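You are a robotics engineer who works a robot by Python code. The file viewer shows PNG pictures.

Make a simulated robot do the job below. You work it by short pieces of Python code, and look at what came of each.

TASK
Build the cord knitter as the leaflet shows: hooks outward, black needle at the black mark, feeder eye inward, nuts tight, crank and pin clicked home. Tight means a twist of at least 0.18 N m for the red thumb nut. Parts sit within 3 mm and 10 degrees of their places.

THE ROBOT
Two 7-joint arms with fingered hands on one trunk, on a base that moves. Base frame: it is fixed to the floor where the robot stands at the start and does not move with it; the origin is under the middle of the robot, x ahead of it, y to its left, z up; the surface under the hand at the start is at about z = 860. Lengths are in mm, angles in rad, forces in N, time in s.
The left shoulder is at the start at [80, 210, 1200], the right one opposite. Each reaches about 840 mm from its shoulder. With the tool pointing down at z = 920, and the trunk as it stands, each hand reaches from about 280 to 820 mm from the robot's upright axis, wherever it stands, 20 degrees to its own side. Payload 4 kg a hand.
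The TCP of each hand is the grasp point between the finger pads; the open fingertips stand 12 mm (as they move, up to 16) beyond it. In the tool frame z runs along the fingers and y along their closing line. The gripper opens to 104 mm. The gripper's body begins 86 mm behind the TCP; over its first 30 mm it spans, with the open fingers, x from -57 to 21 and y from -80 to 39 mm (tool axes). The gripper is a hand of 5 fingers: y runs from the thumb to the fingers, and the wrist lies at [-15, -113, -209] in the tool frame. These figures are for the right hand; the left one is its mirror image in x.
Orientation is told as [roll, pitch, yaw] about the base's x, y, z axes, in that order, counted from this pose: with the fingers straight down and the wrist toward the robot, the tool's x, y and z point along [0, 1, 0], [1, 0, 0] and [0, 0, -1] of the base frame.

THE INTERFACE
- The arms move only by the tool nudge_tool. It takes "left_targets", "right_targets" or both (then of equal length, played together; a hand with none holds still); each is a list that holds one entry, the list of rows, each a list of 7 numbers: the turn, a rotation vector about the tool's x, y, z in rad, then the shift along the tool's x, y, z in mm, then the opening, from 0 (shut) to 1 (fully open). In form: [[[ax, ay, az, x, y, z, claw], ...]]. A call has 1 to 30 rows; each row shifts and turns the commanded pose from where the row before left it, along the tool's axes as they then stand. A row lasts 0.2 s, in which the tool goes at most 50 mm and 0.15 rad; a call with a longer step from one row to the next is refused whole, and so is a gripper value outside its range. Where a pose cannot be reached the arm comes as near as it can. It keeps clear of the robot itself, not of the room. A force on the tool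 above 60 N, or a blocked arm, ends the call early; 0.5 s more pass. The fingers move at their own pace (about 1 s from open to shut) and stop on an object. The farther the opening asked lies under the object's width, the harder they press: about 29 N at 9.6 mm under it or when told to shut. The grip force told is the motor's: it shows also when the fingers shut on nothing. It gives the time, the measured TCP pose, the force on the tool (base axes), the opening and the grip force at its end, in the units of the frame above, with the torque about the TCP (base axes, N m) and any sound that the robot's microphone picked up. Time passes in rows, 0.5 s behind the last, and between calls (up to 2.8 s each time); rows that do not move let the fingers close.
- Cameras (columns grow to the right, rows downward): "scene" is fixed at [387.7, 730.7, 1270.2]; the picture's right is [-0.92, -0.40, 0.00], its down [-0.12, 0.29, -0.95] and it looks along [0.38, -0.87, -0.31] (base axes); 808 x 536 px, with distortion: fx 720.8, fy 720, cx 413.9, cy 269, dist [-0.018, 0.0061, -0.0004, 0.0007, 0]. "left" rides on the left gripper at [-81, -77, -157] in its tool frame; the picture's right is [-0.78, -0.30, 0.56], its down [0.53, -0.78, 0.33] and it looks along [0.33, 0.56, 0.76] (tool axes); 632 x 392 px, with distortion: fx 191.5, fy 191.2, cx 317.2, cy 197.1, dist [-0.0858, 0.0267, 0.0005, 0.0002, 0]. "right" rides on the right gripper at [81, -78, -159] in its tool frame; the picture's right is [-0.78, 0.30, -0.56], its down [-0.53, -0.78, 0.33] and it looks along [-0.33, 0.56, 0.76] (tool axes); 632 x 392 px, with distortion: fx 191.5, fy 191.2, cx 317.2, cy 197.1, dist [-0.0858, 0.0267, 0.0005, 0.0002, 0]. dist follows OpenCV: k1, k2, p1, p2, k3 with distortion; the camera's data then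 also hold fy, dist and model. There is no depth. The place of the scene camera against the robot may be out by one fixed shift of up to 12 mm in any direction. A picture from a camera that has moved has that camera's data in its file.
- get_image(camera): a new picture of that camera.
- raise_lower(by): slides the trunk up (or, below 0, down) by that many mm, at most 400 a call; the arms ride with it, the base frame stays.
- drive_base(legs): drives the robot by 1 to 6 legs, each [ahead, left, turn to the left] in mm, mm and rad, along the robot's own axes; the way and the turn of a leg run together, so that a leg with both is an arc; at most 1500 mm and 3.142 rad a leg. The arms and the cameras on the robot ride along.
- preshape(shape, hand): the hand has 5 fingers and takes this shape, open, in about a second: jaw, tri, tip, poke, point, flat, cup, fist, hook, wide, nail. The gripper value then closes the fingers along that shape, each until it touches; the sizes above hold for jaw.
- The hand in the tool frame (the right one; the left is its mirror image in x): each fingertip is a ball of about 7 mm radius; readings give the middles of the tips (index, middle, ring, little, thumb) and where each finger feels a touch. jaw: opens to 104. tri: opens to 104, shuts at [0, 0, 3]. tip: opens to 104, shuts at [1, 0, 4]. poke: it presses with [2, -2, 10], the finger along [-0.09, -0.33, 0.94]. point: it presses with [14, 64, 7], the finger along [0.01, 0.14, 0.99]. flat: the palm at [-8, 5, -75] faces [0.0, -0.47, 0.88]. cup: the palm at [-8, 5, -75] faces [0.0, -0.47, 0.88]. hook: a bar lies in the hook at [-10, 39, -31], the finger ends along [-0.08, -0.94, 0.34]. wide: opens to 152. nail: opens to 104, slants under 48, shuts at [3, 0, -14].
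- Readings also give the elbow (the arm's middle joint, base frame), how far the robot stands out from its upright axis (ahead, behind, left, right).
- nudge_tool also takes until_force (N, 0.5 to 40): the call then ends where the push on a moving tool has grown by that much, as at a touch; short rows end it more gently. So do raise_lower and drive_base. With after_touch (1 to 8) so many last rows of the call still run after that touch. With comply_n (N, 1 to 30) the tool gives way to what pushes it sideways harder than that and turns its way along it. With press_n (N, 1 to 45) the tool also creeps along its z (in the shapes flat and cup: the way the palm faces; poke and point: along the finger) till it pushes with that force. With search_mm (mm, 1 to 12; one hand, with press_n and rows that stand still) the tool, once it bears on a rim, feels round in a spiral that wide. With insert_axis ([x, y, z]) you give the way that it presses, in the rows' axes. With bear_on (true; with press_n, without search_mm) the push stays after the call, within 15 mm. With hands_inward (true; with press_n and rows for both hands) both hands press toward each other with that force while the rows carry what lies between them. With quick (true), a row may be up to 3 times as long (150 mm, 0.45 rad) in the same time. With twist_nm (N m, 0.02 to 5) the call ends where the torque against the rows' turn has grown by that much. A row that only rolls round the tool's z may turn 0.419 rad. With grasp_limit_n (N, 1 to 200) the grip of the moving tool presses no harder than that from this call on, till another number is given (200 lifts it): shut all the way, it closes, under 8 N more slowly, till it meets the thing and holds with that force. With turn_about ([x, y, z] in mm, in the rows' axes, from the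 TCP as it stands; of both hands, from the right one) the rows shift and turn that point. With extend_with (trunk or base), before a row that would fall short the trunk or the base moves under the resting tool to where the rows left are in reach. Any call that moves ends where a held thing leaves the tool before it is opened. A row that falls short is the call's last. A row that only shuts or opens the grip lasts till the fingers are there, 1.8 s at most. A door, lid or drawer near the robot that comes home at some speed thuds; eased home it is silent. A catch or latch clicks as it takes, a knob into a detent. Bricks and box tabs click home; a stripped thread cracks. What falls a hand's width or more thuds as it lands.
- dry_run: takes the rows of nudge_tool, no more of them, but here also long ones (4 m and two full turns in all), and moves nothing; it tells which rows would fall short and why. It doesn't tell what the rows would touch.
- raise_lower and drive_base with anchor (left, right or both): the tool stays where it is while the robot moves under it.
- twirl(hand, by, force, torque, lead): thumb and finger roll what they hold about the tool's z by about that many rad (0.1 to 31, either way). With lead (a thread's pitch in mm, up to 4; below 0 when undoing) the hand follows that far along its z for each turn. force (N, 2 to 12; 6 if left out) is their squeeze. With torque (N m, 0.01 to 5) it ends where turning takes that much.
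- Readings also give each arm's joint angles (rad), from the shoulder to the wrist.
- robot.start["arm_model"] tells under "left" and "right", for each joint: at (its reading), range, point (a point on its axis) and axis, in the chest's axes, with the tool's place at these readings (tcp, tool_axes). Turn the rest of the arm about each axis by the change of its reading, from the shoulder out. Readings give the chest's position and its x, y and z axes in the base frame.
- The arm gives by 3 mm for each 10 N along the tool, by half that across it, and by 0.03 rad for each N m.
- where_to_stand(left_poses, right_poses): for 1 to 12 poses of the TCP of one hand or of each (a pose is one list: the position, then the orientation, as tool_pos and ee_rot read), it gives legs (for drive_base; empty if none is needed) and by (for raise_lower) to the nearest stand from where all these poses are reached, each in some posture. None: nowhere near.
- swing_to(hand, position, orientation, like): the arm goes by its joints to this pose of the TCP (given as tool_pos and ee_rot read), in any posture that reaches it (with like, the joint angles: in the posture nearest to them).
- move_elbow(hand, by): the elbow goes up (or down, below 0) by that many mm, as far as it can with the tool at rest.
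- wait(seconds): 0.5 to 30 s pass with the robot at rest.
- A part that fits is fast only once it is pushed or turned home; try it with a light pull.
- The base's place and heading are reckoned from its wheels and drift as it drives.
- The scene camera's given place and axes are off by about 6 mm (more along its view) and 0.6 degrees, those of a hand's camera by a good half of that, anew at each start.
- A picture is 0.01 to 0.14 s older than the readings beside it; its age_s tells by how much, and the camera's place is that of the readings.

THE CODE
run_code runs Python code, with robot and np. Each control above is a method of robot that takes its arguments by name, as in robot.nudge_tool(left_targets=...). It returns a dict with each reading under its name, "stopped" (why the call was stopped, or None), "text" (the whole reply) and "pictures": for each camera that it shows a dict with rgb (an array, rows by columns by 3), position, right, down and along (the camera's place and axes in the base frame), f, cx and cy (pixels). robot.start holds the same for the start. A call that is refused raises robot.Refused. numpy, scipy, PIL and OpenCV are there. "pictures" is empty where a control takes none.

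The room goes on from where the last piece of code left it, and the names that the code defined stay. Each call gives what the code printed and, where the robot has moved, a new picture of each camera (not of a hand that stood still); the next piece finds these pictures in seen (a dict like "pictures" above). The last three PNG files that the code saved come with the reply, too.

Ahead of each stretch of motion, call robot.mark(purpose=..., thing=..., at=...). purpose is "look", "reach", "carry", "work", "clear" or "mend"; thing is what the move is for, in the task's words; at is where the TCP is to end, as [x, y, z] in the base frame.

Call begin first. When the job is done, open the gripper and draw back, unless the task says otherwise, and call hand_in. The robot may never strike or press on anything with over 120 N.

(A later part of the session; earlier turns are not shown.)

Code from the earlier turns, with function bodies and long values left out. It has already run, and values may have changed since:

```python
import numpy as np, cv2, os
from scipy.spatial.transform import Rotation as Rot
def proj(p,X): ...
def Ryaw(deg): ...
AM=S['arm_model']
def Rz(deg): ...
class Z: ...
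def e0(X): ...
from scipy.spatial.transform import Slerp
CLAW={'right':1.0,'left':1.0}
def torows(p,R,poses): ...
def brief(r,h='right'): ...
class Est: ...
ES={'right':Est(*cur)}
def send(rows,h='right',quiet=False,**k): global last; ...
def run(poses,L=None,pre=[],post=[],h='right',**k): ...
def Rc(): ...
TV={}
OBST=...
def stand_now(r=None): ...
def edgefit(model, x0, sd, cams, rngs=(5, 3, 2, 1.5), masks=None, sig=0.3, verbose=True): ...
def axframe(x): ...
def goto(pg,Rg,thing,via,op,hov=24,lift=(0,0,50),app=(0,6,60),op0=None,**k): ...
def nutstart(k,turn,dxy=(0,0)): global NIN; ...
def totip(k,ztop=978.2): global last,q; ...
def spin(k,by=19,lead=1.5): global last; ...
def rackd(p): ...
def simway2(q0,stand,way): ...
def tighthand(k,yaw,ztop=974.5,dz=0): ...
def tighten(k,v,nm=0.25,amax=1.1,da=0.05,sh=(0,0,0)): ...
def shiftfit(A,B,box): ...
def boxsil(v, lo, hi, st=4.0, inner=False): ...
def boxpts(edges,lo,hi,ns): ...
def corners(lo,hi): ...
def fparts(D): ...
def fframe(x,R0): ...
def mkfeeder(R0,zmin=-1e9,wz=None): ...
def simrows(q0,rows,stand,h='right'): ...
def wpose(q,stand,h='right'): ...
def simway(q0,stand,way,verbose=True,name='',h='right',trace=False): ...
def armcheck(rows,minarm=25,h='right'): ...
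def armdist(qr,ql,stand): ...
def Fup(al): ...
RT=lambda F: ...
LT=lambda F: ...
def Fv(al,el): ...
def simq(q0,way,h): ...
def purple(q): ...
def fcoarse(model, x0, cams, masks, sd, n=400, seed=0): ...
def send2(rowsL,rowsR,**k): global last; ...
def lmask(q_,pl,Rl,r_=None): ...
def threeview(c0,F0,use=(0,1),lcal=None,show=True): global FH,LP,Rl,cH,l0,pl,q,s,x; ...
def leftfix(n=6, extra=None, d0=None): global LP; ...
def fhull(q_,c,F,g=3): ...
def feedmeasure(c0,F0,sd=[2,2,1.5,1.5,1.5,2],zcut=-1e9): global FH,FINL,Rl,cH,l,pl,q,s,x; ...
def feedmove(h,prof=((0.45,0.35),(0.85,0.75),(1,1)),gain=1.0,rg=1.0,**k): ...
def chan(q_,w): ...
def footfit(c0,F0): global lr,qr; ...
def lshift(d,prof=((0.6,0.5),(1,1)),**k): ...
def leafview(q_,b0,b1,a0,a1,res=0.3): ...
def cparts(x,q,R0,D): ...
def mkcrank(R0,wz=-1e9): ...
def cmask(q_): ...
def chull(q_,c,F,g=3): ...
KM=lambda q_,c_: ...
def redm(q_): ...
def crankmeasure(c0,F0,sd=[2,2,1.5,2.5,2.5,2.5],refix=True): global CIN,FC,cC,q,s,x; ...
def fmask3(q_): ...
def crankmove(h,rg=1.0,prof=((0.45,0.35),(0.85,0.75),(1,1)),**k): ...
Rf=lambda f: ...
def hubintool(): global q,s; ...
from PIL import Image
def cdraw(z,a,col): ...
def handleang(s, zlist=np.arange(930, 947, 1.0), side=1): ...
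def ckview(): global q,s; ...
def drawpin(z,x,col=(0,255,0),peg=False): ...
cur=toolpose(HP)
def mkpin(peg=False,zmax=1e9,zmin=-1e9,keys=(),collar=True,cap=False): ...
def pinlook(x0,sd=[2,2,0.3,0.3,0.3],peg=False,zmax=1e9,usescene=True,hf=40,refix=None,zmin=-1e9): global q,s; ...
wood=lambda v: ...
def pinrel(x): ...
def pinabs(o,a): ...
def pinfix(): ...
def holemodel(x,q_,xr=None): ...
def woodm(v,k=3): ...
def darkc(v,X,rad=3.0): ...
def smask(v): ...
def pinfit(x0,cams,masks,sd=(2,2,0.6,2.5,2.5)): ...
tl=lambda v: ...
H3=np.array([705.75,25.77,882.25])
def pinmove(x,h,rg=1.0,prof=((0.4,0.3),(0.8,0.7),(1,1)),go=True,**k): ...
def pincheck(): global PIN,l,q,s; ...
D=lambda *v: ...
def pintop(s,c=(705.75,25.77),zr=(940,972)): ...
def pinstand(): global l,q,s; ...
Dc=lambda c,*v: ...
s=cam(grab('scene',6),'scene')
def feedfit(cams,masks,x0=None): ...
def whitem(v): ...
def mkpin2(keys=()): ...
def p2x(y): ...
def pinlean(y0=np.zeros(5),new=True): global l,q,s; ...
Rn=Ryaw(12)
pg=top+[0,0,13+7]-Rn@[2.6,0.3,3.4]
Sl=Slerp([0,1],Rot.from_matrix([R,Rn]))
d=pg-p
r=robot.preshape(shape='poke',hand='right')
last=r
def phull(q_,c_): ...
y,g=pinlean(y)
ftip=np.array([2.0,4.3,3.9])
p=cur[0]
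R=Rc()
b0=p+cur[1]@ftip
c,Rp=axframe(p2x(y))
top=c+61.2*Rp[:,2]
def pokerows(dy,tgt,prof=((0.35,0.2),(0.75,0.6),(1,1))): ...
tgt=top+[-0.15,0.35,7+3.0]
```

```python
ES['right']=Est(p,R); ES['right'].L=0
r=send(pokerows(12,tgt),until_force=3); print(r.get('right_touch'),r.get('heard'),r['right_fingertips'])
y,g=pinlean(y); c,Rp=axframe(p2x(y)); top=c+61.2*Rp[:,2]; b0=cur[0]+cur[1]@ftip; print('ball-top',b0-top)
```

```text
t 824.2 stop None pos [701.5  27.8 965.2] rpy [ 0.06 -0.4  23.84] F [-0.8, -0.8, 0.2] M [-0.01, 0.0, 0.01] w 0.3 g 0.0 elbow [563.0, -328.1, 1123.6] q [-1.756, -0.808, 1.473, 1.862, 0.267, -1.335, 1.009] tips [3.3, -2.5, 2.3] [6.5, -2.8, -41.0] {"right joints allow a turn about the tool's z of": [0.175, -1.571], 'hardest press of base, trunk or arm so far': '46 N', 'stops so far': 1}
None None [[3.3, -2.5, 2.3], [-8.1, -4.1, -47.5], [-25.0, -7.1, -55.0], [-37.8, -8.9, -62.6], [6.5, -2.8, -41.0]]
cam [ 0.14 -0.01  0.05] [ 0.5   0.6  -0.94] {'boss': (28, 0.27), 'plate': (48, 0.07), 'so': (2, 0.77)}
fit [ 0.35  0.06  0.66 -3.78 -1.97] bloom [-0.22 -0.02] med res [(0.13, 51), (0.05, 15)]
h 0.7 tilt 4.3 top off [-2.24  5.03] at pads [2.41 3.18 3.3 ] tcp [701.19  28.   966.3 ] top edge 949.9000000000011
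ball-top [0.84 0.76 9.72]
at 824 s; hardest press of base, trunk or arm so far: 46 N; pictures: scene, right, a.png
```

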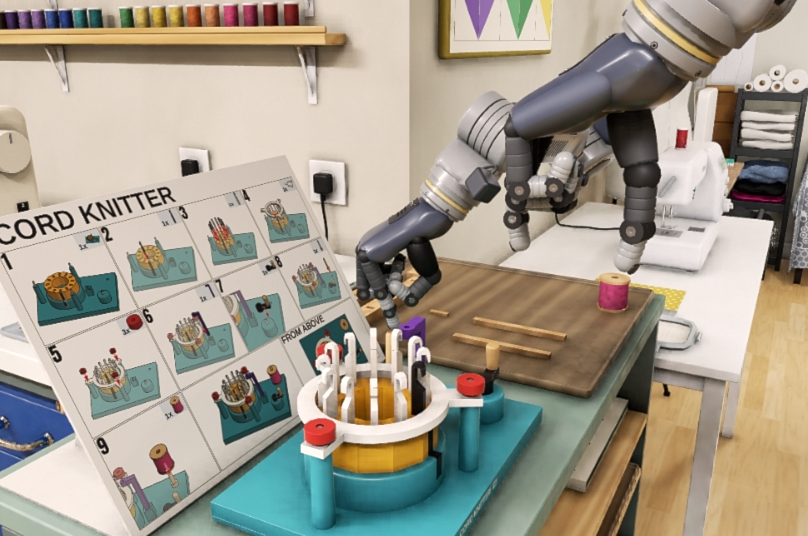

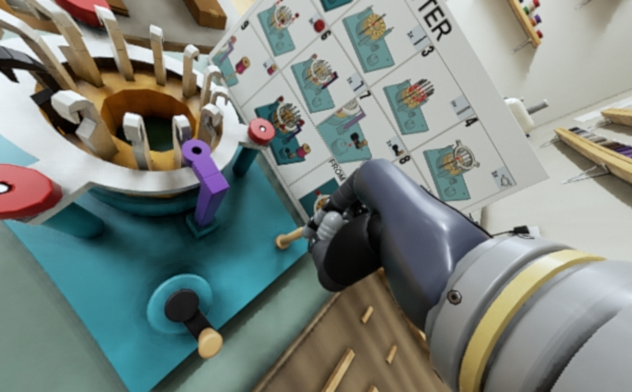

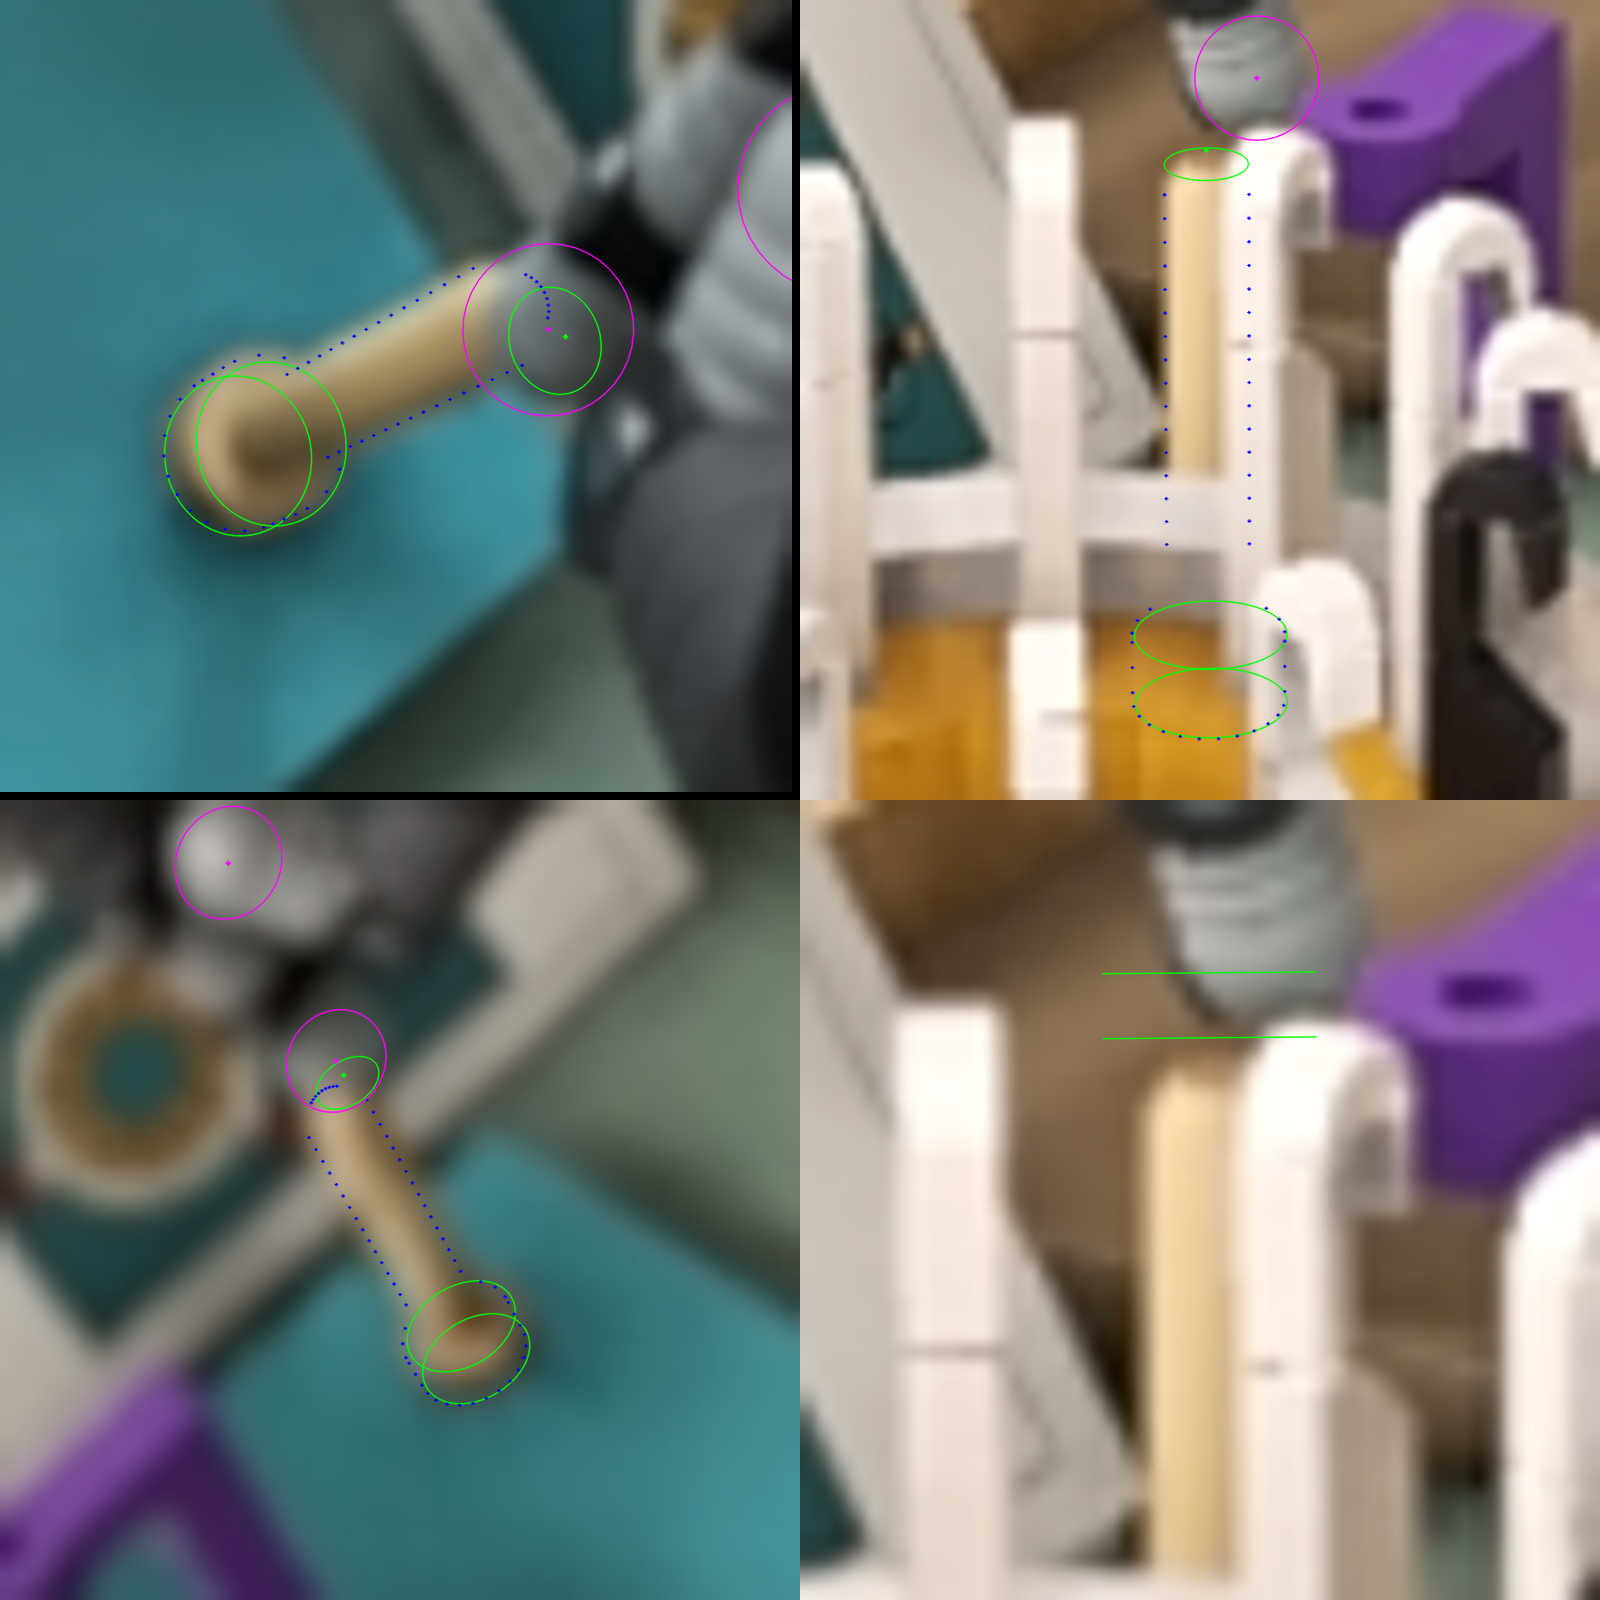

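```python
ftip=np.array([2.3,-1.7,3.0]); R=Rc(); b0=cur[0]+cur[1]@ftip; d=top+[-0.1,0.3,0]-b0; print(d)
r=send([Dc(1.0,d[0]*.5,d[1]*.5,-0.4),Dc(1.0,d[0]*.5,d[1]*.5,-0.6)]+[Dc(1.0,0,0,-1.3)]*5,until_force=3); print(r.get('right_touch'),r.get('heard'),r['right_fingertips'])
y,g=pinlean(y); c,Rp=axframe(p2x(y)); top=c+61.2*Rp[:,2]; b0=cur[0]+cur[1]@ftip; print('ball-top',b0-top)
```

```text
[  4.68   1.69 -10.58]
t 826.5 stop stopped in row 7 (right hand): the force on the tool changed by as much as was asked; the commanded pose now lies on the row's line, as far along as the tool got pos [705.6  29.7 961.6] rpy [ 0.11 -0.4  23.84] F [1.1, 0.5, 1.8] M [0.0, -0.01, 0.0] w 0.3 g 0.1 elbow [562.4, -324.1, 1124.8] q [-1.763, -0.803, 1.475, 1.834, 0.264, -1.314, 1.005] tips [1.1, -1.3, 2.5] [6.5, -2.8, -41.0] {'right_touch': [[1.4, -0.8, 9.6], None, None, None, None], "right joints allow a turn about the tool's z of": [0.175, -1.571], 'hardest press of base, trunk or arm so far': '46 N', 'stops so far': 1, 'stopped in row 7 (right hand)': "the force on the tool changed by as much as was asked; the commanded pose now lies on the row's line, as far along as the tool got"}
[[1.4, -0.8, 9.6], None, None, None, None] None [[1.1, -1.3, 2.5], [-8.1, -4.1, -47.5], [-25.0, -7.1, -55.0], [-37.8, -8.9, -62.6], [6.5, -2.8, -41.0]]
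cam [ 0.09 -0.01  0.06] [ 0.21  0.65 -0.36] {'boss': (23, 0.26), 'plate': (44, 0.09), 'so': (3, 1.06)}
fit [ 0.27 -0.12  0.37 -3.03 -1.45] bloom [-0.21 -0.04] med res [(0.14, 55), (0.07, 15)]
h 0.4 tilt 3.4 top off [-1.64  3.85] at pads [ 0.87 -1.41  3.3 ] tcp [705.6   29.65 960.82] top edge 949.500000000001
ball-top [-0.97  1.45  5.32]
at 827 s; hardest press of base, trunk or arm so far: 46 N; pictures: scene, right, a.png
```

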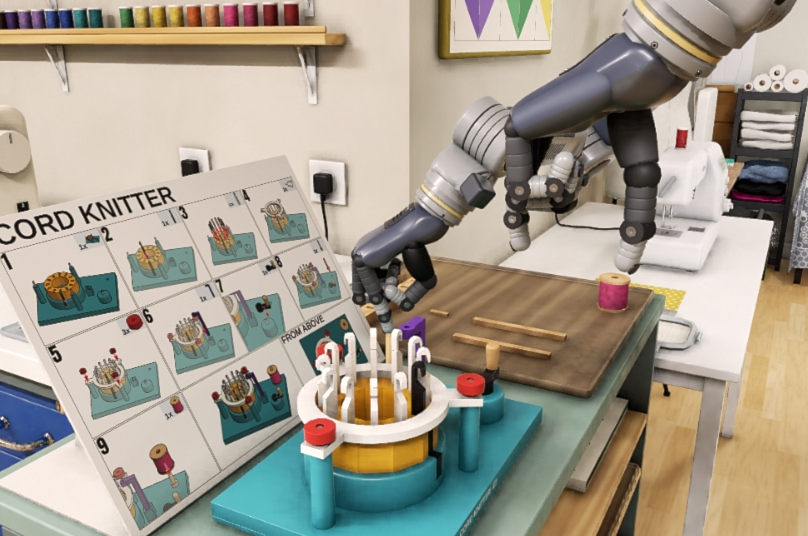

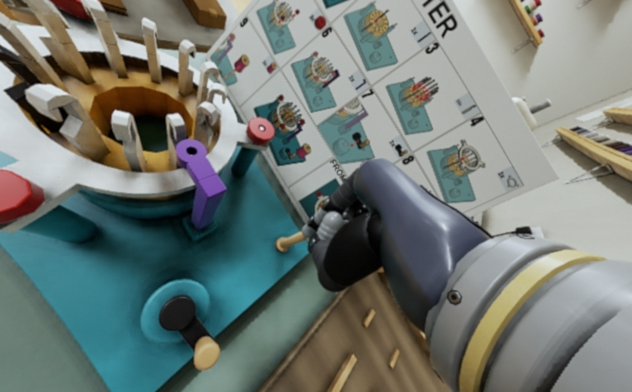

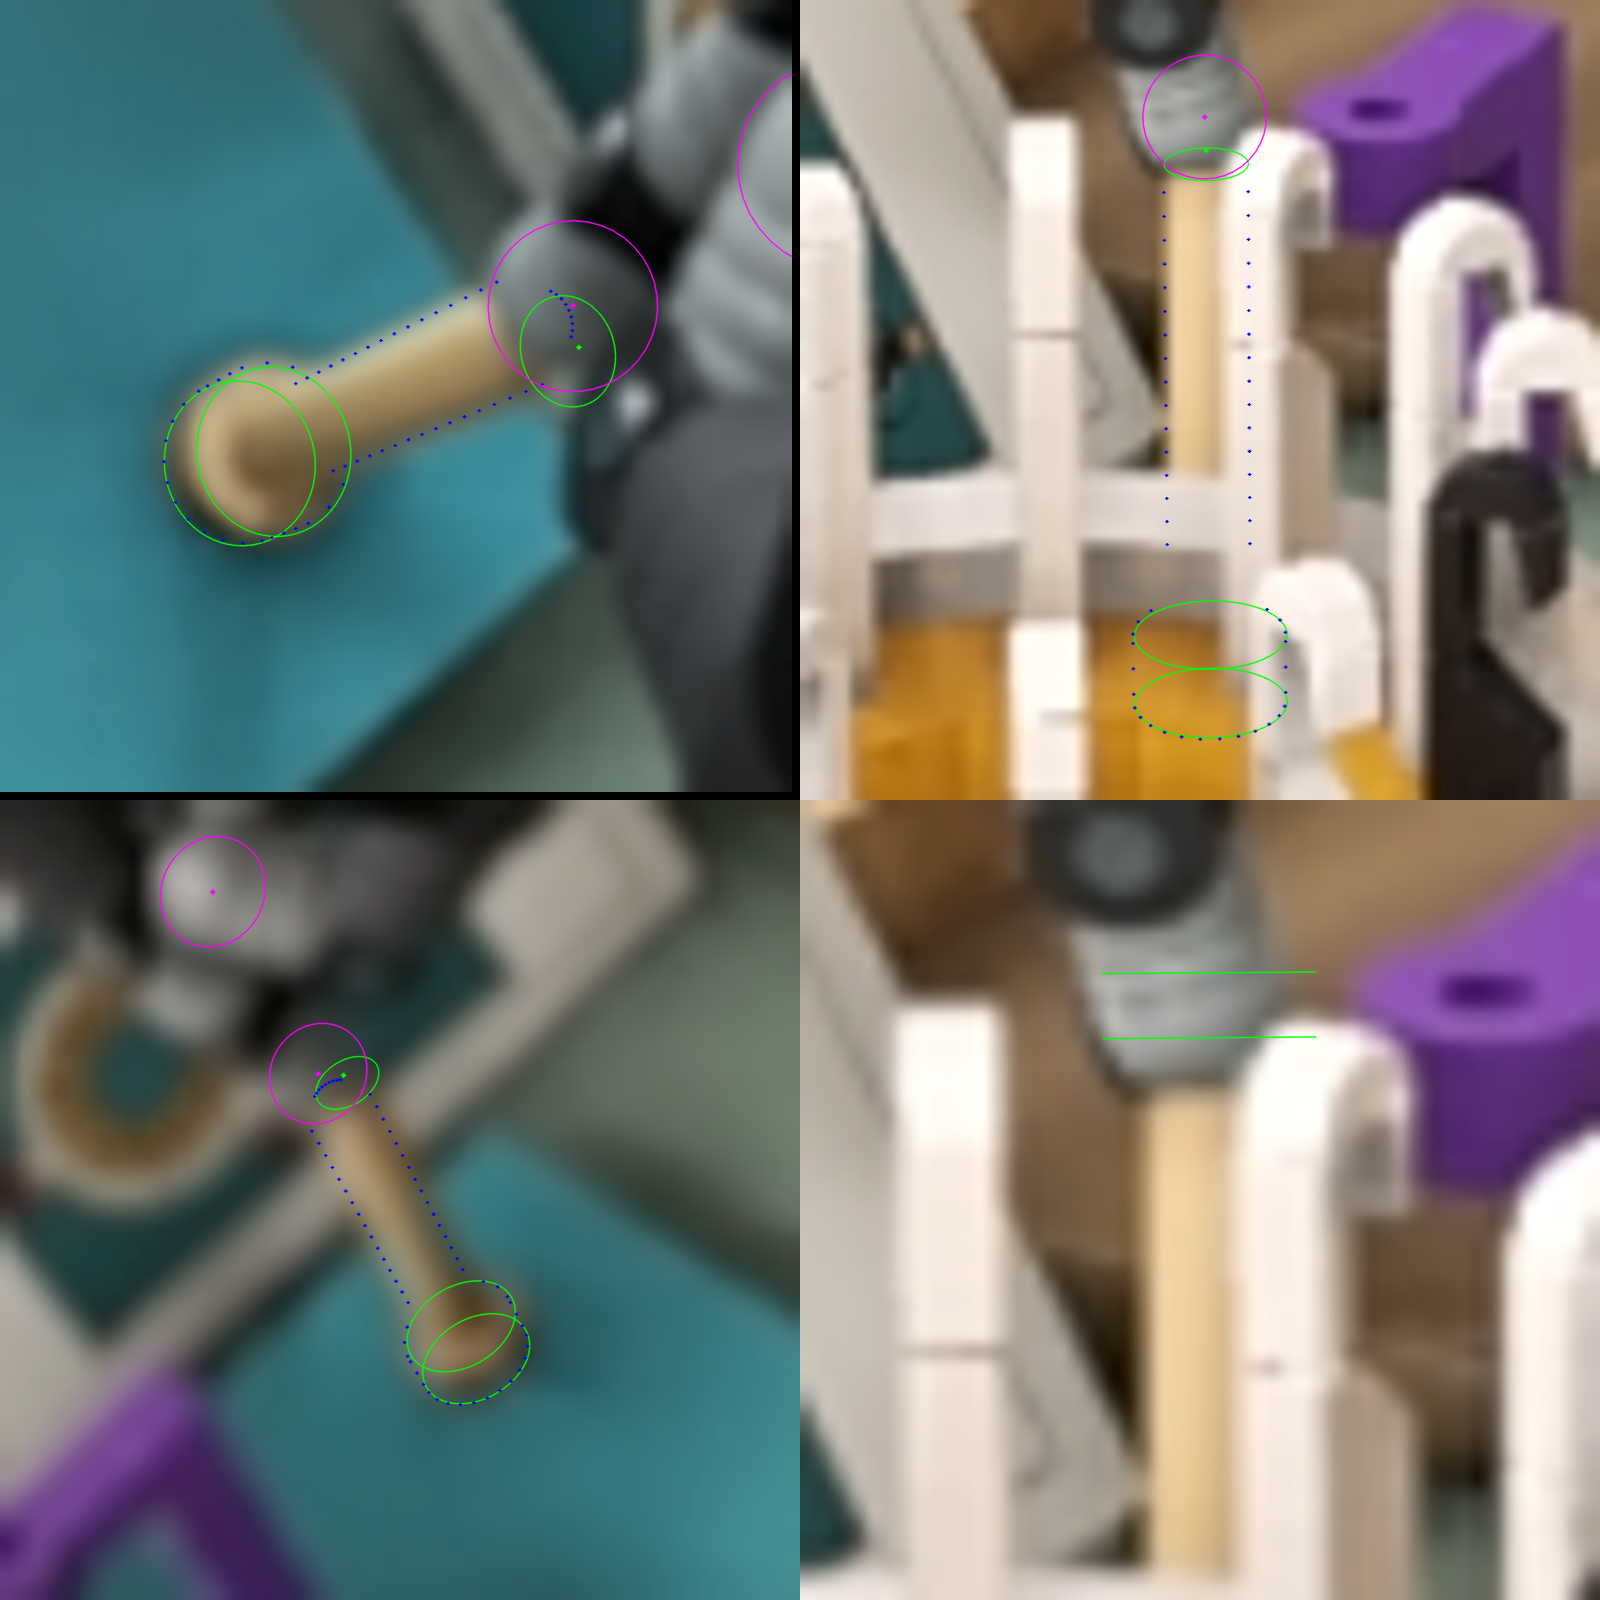

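```python
robot.mark(purpose='work',thing='pin',at=(cur[0]+[1.4,-3.8,-2]).tolist())
R=Rc(); r=send([Dc(1.0,0.35,-0.95,-0.8)]*4+[Dc(1.0,0,0,-1.2)]*3,until_force=16); print(r.get('right_touch'),r.get('heard'),r['right_fingertips'])
y,g=pinlean(y*[1,1,1,0.4,0.4]); c,Rp=axframe(p2x(y)); top=c+61.2*Rp[:,2]; b0=cur[0]+cur[1]@ftip; print('ball-top',b0-top)
```

```text
t 828.4 stop None pos [707.6  26.9 960.1] rpy [ 0.11 -0.74 23.84] F [1.7, 1.1, 11.3] M [0.06, 0.03, 0.0] w 0.3 g 0.0 elbow [559.7, -328.2, 1121.3] q [-1.747, -0.799, 1.466, 1.833, 0.255, -1.297, 1.0] tips [2.2, -1.2, 2.3] [6.5, -2.8, -41.0] {'right_touch': [[1.7, -1.0, 7.7], None, None, None, None], "right joints allow a turn about the tool's z of": [0.175, -1.571], 'hardest press of base, trunk or arm so far': '46 N', 'stops so far': 1}
[[1.7, -1.0, 7.7], None, None, None, None] None [[2.2, -1.2, 2.3], [-8.1, -4.1, -47.5], [-25.0, -7.1, -55.0], [-37.8, -8.9, -62.6], [6.5, -2.8, -41.0]]
cam [ 0.06 -0.01  0.03] [ 0.01  0.1  -0.54] {'boss': (26, 0.3), 'plate': (42, 0.07), 'so': (3, 0.71)}
fit [ 0.11 -0.08  0.22 -0.56 -1.12] bloom [-0.2   0.03] med res [(0.13, 53), (0.14, 16)]
h 0.2 tilt 1.3 top off [-1.35  0.66] at pads [ 0.52 -2.88  3.3 ] tcp [707.12  27.12 959.43] top edge 949.600000000001
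ball-top [0.29 2.14 3.97]
at 828 s; hardest press of base, trunk or arm so far: 46 N; pictures: scene, a.png
```

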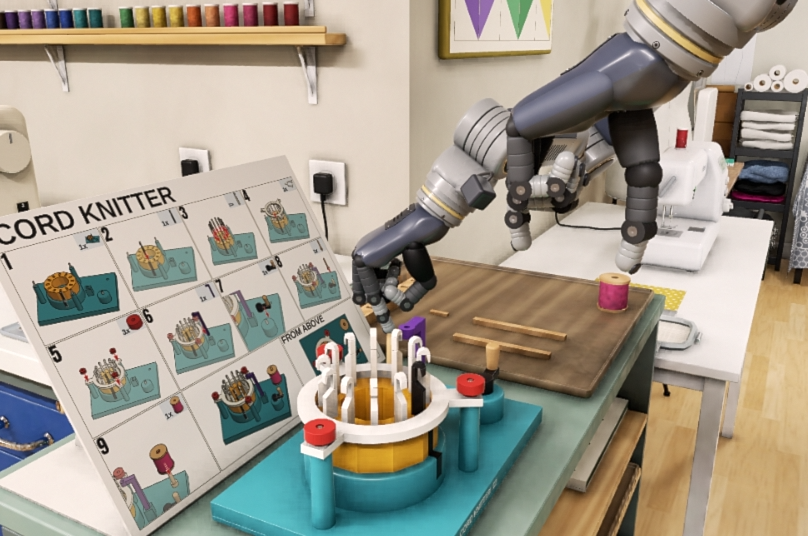

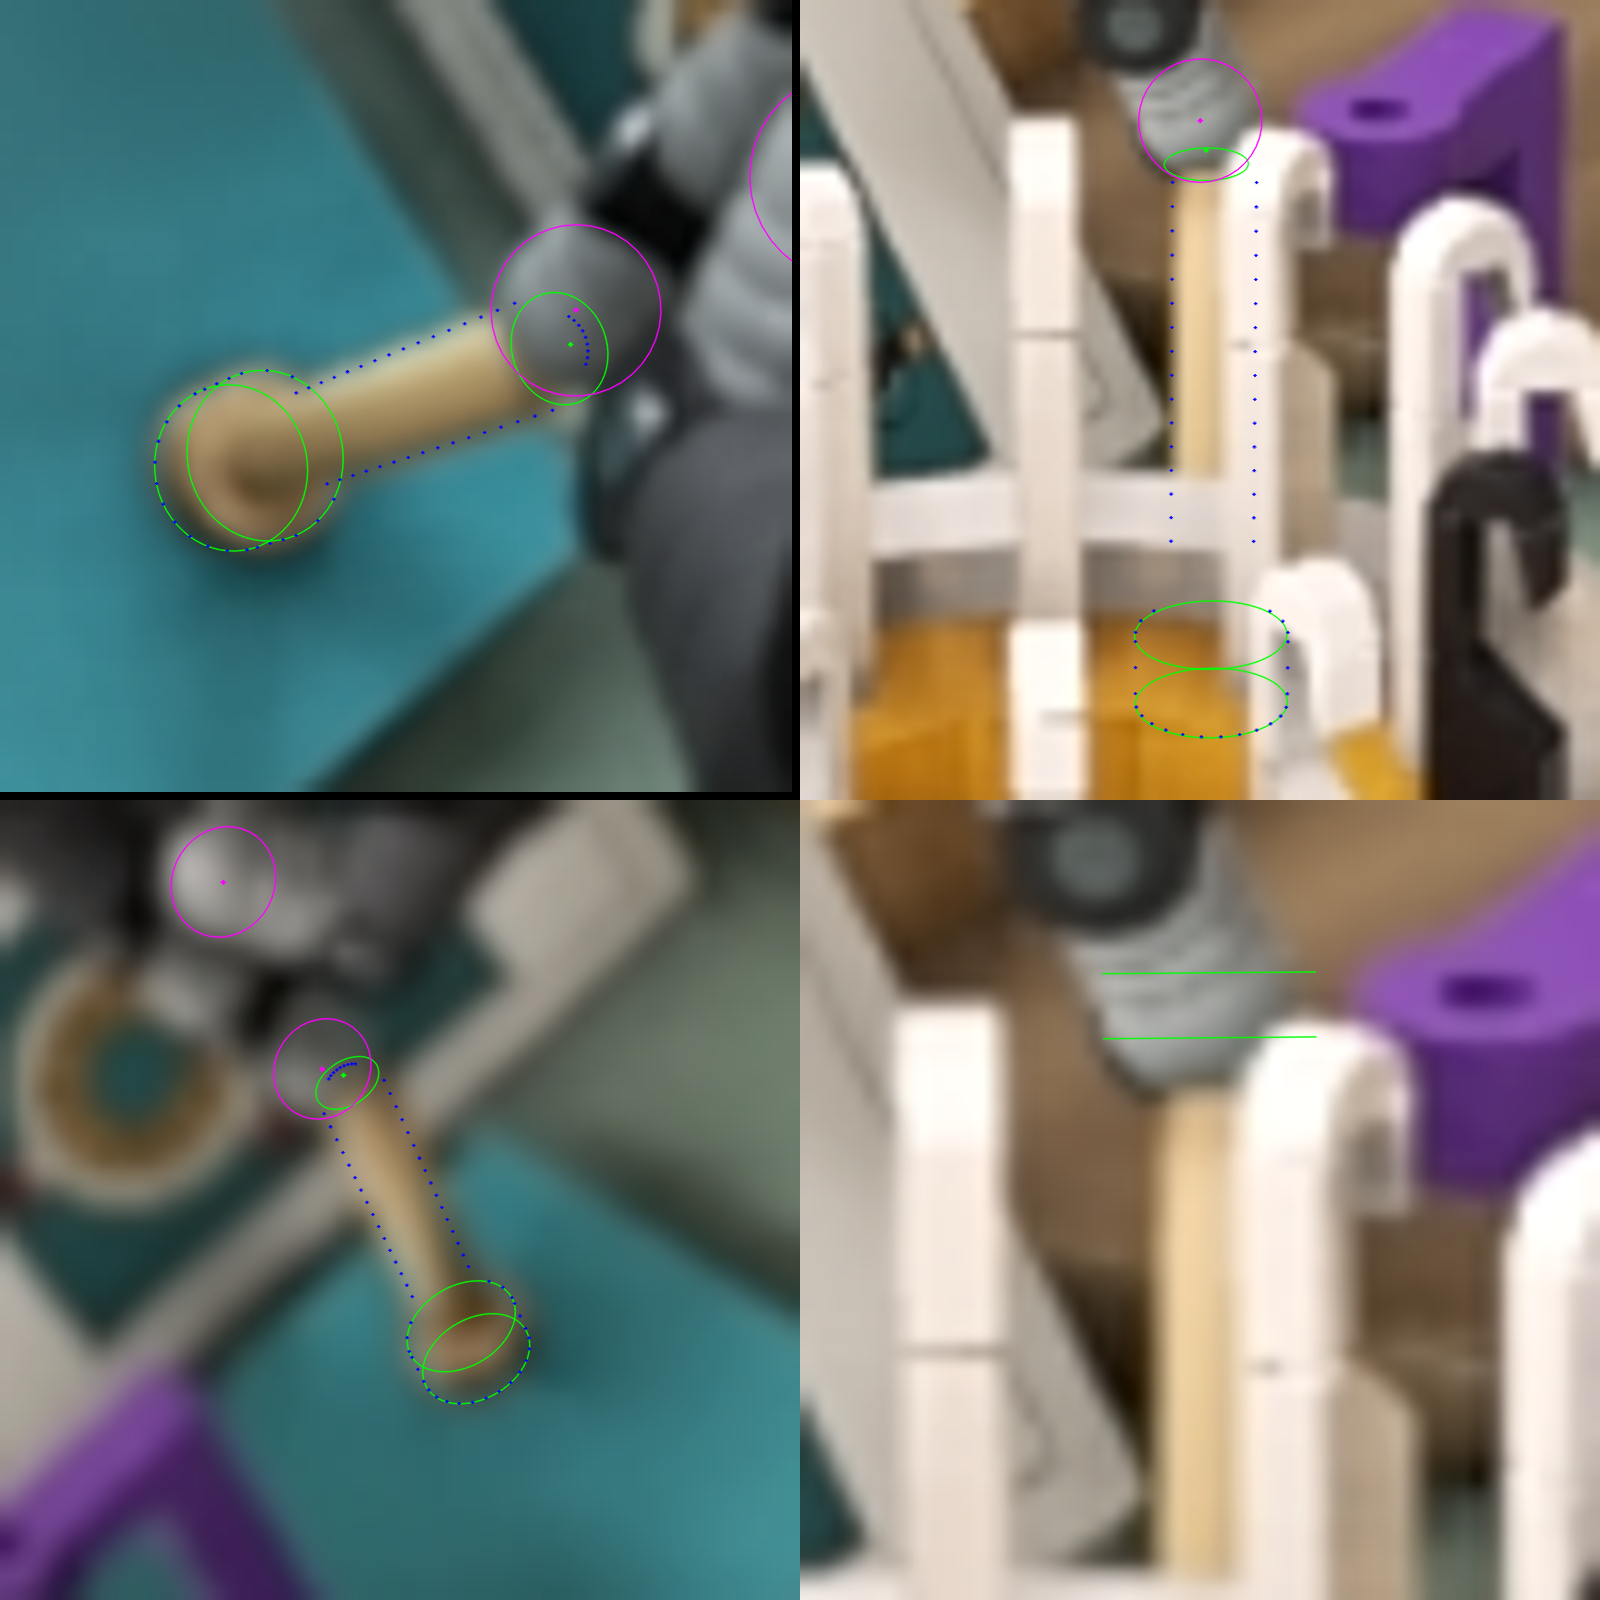

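```python
r=send([Dc(1.0,0.3,-0.05,-1.1)]*3); print(r.get('right_touch'),r.get('heard'),r['right_fingertips'])
robot.mark(purpose='clear',thing='pin',at=(cur[0]+[0,0,8]).tolist())
r=send([Dc(1.0,0,0,2.5)]*5+[Dc(1.0,0,0,4)]); print(r.get('right_touch'),r.get('heard'))
y,g=pinlean(y*[1,1,1,0.4,0.4])
```

```text
t 829.5 stop None pos [709.1  27.  960. ] rpy [ 0.23 -0.92 23.95] F [0.5, 0.0, 18.3] M [0.03, 0.05, -0.02] w 0.3 g 0.1 elbow [559.7, -328.2, 1121.3] q [-1.742, -0.798, 1.464, 1.827, 0.257, -1.286, 0.997] tips [3.1, -3.4, 2.3] [6.5, -2.8, -41.0] {'right_touch': [[2.6, -2.8, 7.1], None, None, None, None], "right joints allow a turn about the tool's z of": [0.175, -1.571], 'hardest press of base, trunk or arm so far': '46 N', 'stops so far': 1}
[[2.6, -2.8, 7.1], None, None, None, None] None [[3.1, -3.4, 2.3], [-8.1, -4.1, -47.5], [-25.0, -7.1, -55.0], [-37.8, -8.9, -62.6], [6.5, -2.8, -41.0]]
t 831.2 stop None pos [706.7  24.1 966.6] rpy [-0.23  0.   23.78] F [-0.5, 0.4, 0.6] M [-0.02, -0.02, 0.03] w 0.3 g 0.1 elbow [563.0, -329.9, 1126.0] q [-1.754, -0.813, 1.487, 1.85, 0.283, -1.332, 0.988] tips [1.4, 2.6, 4.3] [6.5, -2.8, -41.0] {"right joints allow a turn about the tool's z of": [0.175, -1.571], 'hardest press of base, trunk or arm so far': '46 N', 'stops so far': 1}
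None None
cam [ 0.02 -0.02  0.05] [-0.43 -0.16 -0.32] {'boss': (23, 0.33), 'plate': (47, 0.1), 'so': (2, 0.84)}
fit [0.29 0.24 0.62 0.09 1.65] bloom [-0.19  0.05] med res [(0.15, 54), (0.17, 16)]
h 0.6 tilt 1.7 top off [2.46 0.12] at pads [0.45 1.92 3.3 ] tcp [706.93  24.69 966.65] top edge 952.2000000000016
at 831 s; hardest press of base, trunk or arm so far: 46 N; pictures: scene, right, a.png
```

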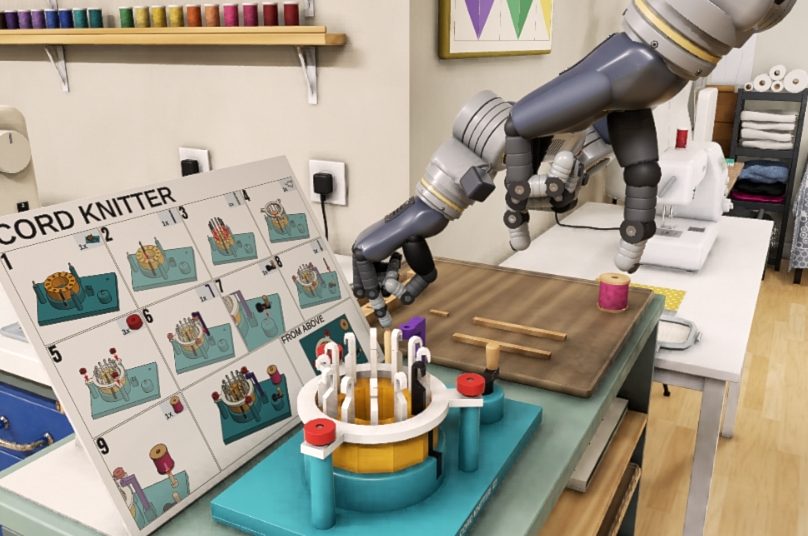

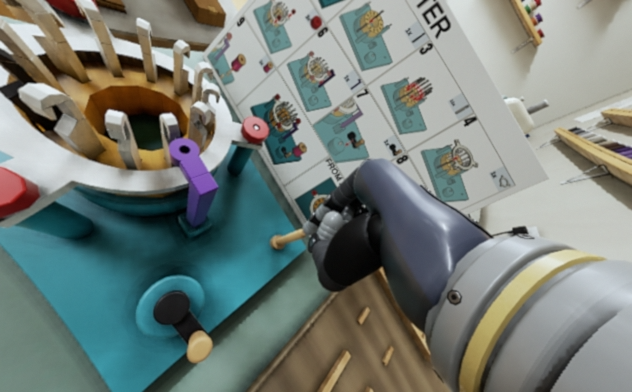

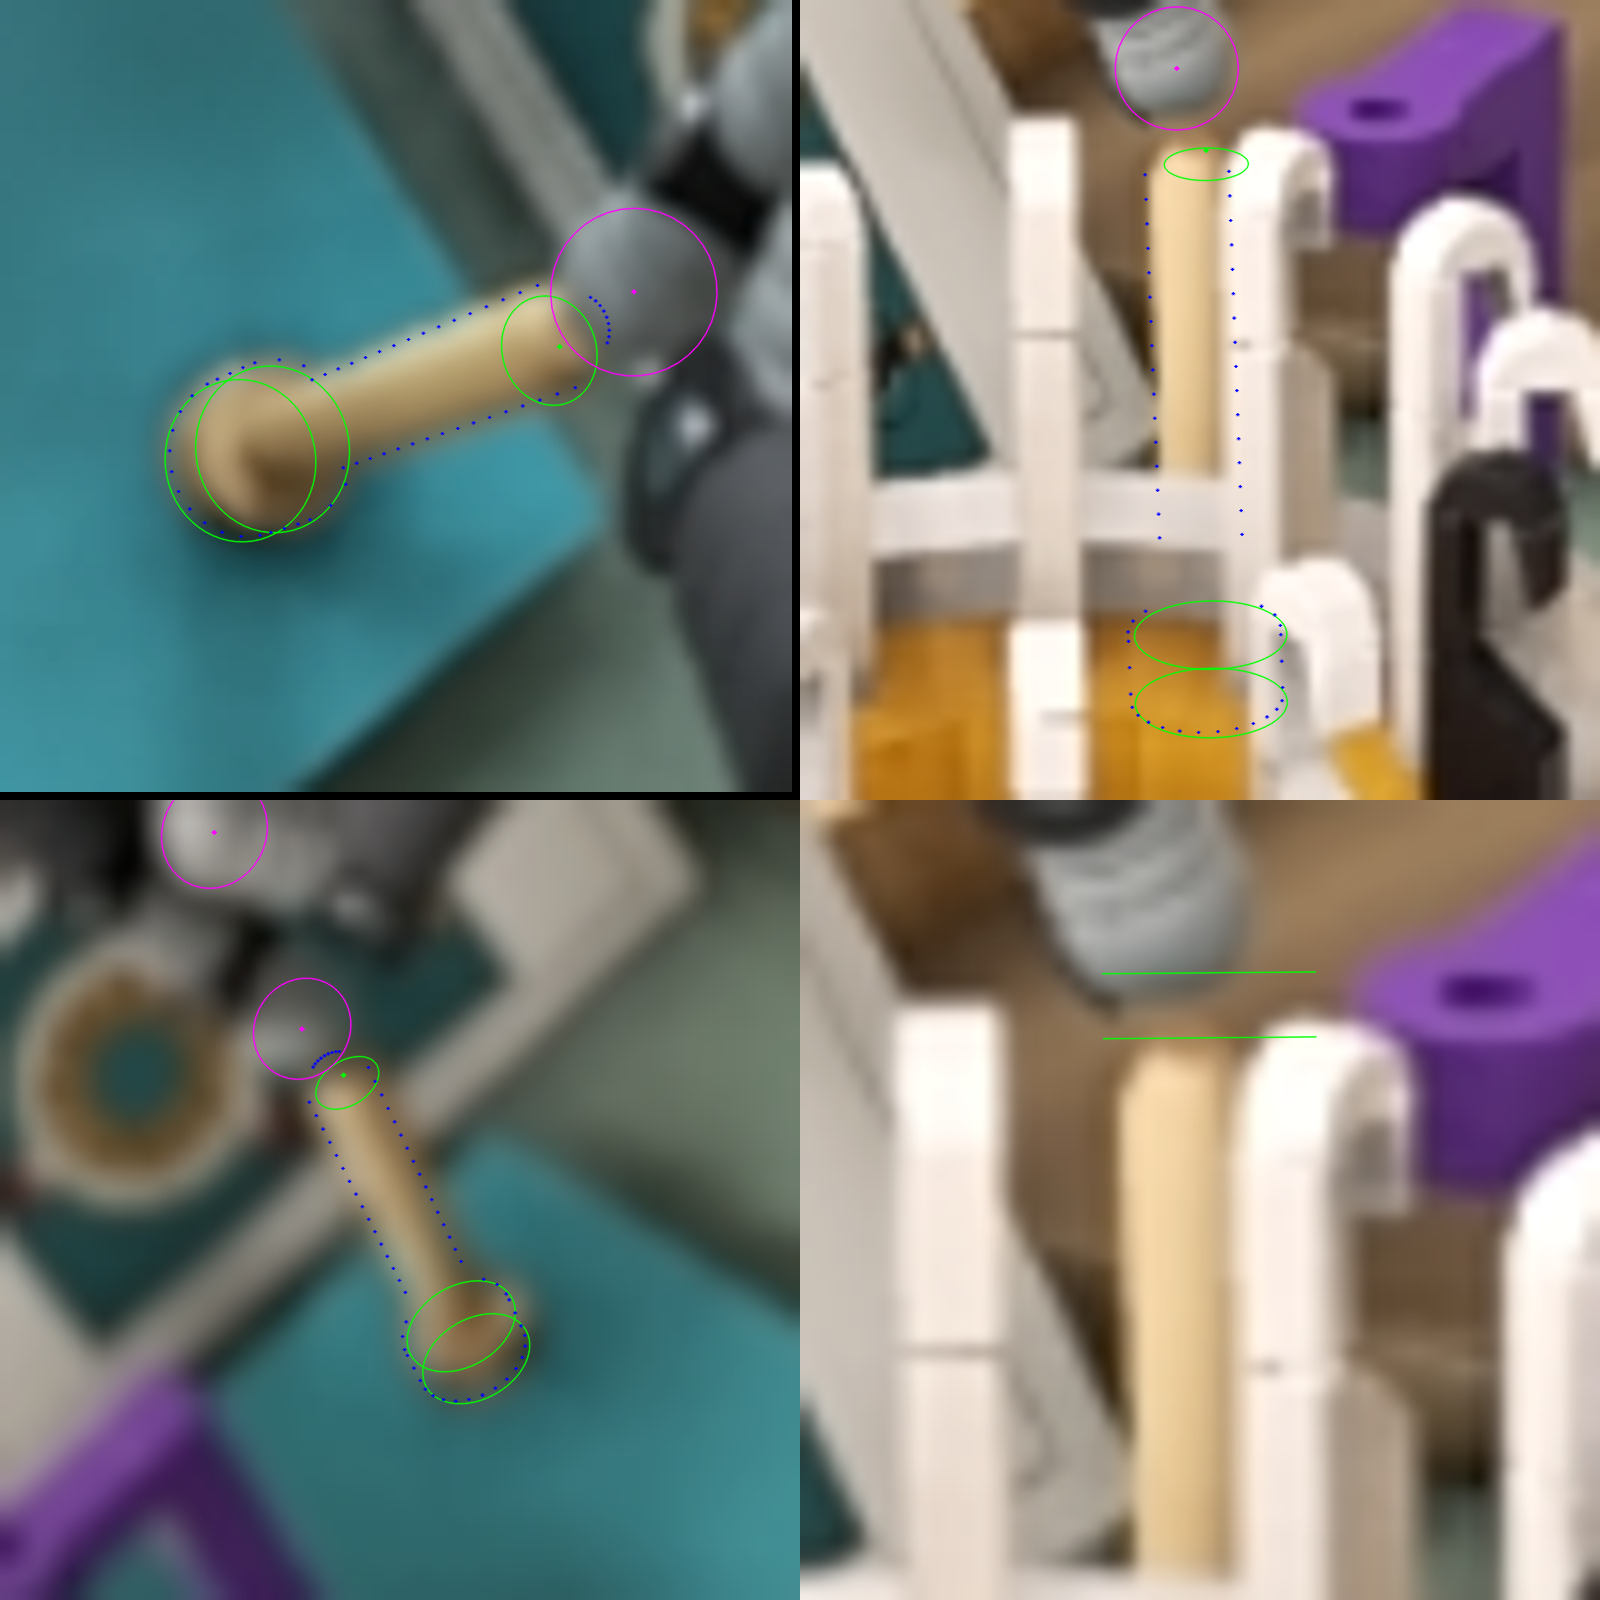

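```python
YP=y.copy()
SD=dict(rf=25.0,tf=4.0,H=50.0,rb=23.5,ri=5.7)
def mkspool(keys=(),bore=True,zmin=-1e9):
    def model(x,q_,xr=None):
        D_=dict(SD); D_.update(dict(zip(keys,x[5:]))); c,R_=axframe(x); v=R_.T@(q_['position']-c); a0=np.arctan2(v[1],v[0]); hd=np.hypot(v[0],v[1]); P=[];T=[]
        def arc(r,z_,t,sg=1): P.append(np.c_[r*np.cos(t),r*np.sin(t),np.full(len(t),z_)]); T.append(sg*np.c_[-np.sin(t),np.cos(t),0*t])
        arc(D_['rf'],0,a0+np.radians(np.linspace(100,260,24)))
        arc(D_['rf'],-D_['tf'],a0+np.radians(np.linspace(-68,68,20)))
        arc(D_['rf'],-D_['H'],a0+np.radians(np.linspace(-68,68,20)))
        da=np.arccos(D_['rb']/hd); zz=np.linspace(-0.42*D_['H'],-0.65*D_['H'],6)
        for s_ in(1,-1): P.append(np.c_[np.full(6,D_['rb']*np.cos(a0+s_*da)),np.full(6,D_['rb']*np.sin(a0+s_*da)),zz]); T.append(np.tile([0,0,1.*s_],(6,1)))
        if bore: arc(D_['ri'],0,a0+np.linspace(0,2*np.pi,14,endpoint=False),-1)
        return c+np.vstack(P)@R_.T,np.vstack(T)@R_.T
    return model
S0=np.array([500,-381,895.]); vs=[s]
for k,v in TV.items():
    v=v[0] if isinstance(v,tuple) else v
    if v['rgb'].shape[0]<400:
        u=proj(v,S0)[0]; cz=(S0-v['position'])@v['along']
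        if cz>0 and 20<u[0]<610 and 20<u[1]<372: print(k,u,np.linalg.norm(S0-v['position']))
keys=('rf','H','rb','ri','tf'); x=edgefit(mkspool(keys),[499,-381,917,0,0,25,50,23.5,5.7,4],[4,4,0.5,0.1,0.1,2,0.5,2,1,1],[s],rngs=(3,2,1.5))
Image.fromarray(Z(s,S0,28,16,1.1).dot(mkspool(keys)(x,s)[0],(0,255,0),1).im).save('a.png'); XS=x[:5].copy(); SD.update(dict(zip(keys,x[5:])))
R=Rc(); p=cur[0]; OBS=OBST.pop('spool')
for ys in(-20,0,24,45,70):
    way=[(p+[0,-8,22],R,1.0),((610,-190,995),Ryaw((24+ys)/2),1.0),((500,-381,960),Ryaw(ys),1.0),((500,-381,903),Ryaw(ys),1.0),((505,-375,975),Ryaw(ys),1.0),((620,-170,1010),Ryaw((30+ys)/2),1.0),((707,26,1000),Ryaw(30),1.0),((707,26,930),Ryaw(30),1.0)]
    rows=torows(p,R,[(np.array(a,float),b,c_) for a,b,c_ in way]); print(ys,robot.dry_run(right_targets=[rows])['text'].split('\n')[0][:300])
    a=simway(np.array(last['right_joint angles']),stand_now(),[w[:2] for w in way[:4]],name='  there'); simway(a,stand_now(),[w[:2] for w in way[4:7]],name='  back')
OBST['spool']=OBS
```

```text
k1end [387.22 113.53] 676.9608495441673
fh [382.52 256.89] 272.6227523880997
fd [399.61 250.23] 263.4834902172607
ckh [425.36 216.22] 437.7628194101183
ckd [442.55 213.42] 425.9110185898091
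fit [ 500.03 -380.9   916.99   -0.01   -0.01   23.18   50.     22.      5.5     4.59] bloom [-0.] med res [(0.09, 89)]
-20 right hand would fall short: row 3, 4, 5, 6 (row 3: the arm would meet the robot's body; short by 95.0 mm and 0.175 rad; another posture of the arm reaches the last pose; with extend_with the robot looks for a place from which the rows are in reach)
  there      n 14 err 0.0 clear 118 table    lim 0.01 elbow [ 112. -275. 1199.] q [ 0.66 -1.06  0.67  2.11  0.58 -0.58  0.04]
  back       n 14 err 0.0 clear 70 table    lim 0.01 elbow [ 406. -172. 1036.] q [ 0.1   0.24  0.25  1.89 -0.09 -1.47  0.03]
0 right hand would fall short: row 3, 4, 5, 6 (row 3: the arm would meet the robot's body; short by 105.0 mm and 0.105 rad; another posture of the arm reaches the last pose; with extend_with the robot looks for a place from which the rows are in reach)
  there      n 14 err 0.0 clear 118 table    lim 0.01 elbow [ 117. -295. 1200.] q [ 0.57 -1.07  0.81  2.02  1.14 -0.66 -0.65]
  back       n 14 err 0.0 clear 75 table    lim 0.01 elbow [ 399. -160. 1037.] q [-0.07  0.25  0.45  1.89 -0.11 -1.47 -0.02]
24 right hand would fall short: row 3, 4, 5, 6 (row 3: the arm would meet the robot's body; short by 90.0 mm and 0.0 rad; another posture of the arm reaches the last pose; with extend_with the robot looks for a place from which the rows are in reach)
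  there      n 14 err 0.0 clear 118 table    lim 0.01 elbow [ 135. -331. 1193.] q [ 0.42 -1.06  0.96  1.9   1.47 -0.9  -1.17]
  back       n 14 err 0.0 clear 153 table    lim 0.01 elbow [ 374. -117. 1047.] q [-0.48  0.36  0.96  1.89 -0.21 -1.44 -0.18]
45 every row is in reach
  there      n 14 err 0.0 clear 118 table    lim 0.01 elbow [ 159. -370. 1192.] q [ 0.24 -1.06  1.06  1.79  1.6  -1.1  -1.47]
  back       n 14 err 0.4 clear 77 table    lim 0.01 elbow [ 502. -284. 1069.] q [-1.83 -0.52  1.88  1.89  0.22 -1.44  0.51]
70 every row is in reach
  there      n 14 err 0.0 clear 118 table    lim 0.01 elbow [ 197. -412. 1192.] q [ 0.03 -1.06  1.14  1.69  1.65 -1.32 -1.75]
  back       n 14 err 0.0 clear 102 table    lim 0.01 elbow [ 507. -288. 1073.] q [-1.82 -0.54  1.85  1.89  0.23 -1.43  0.54]
at 831 s; hardest press of base, trunk or arm so far: 46 N; pictures: scene, a.png
```

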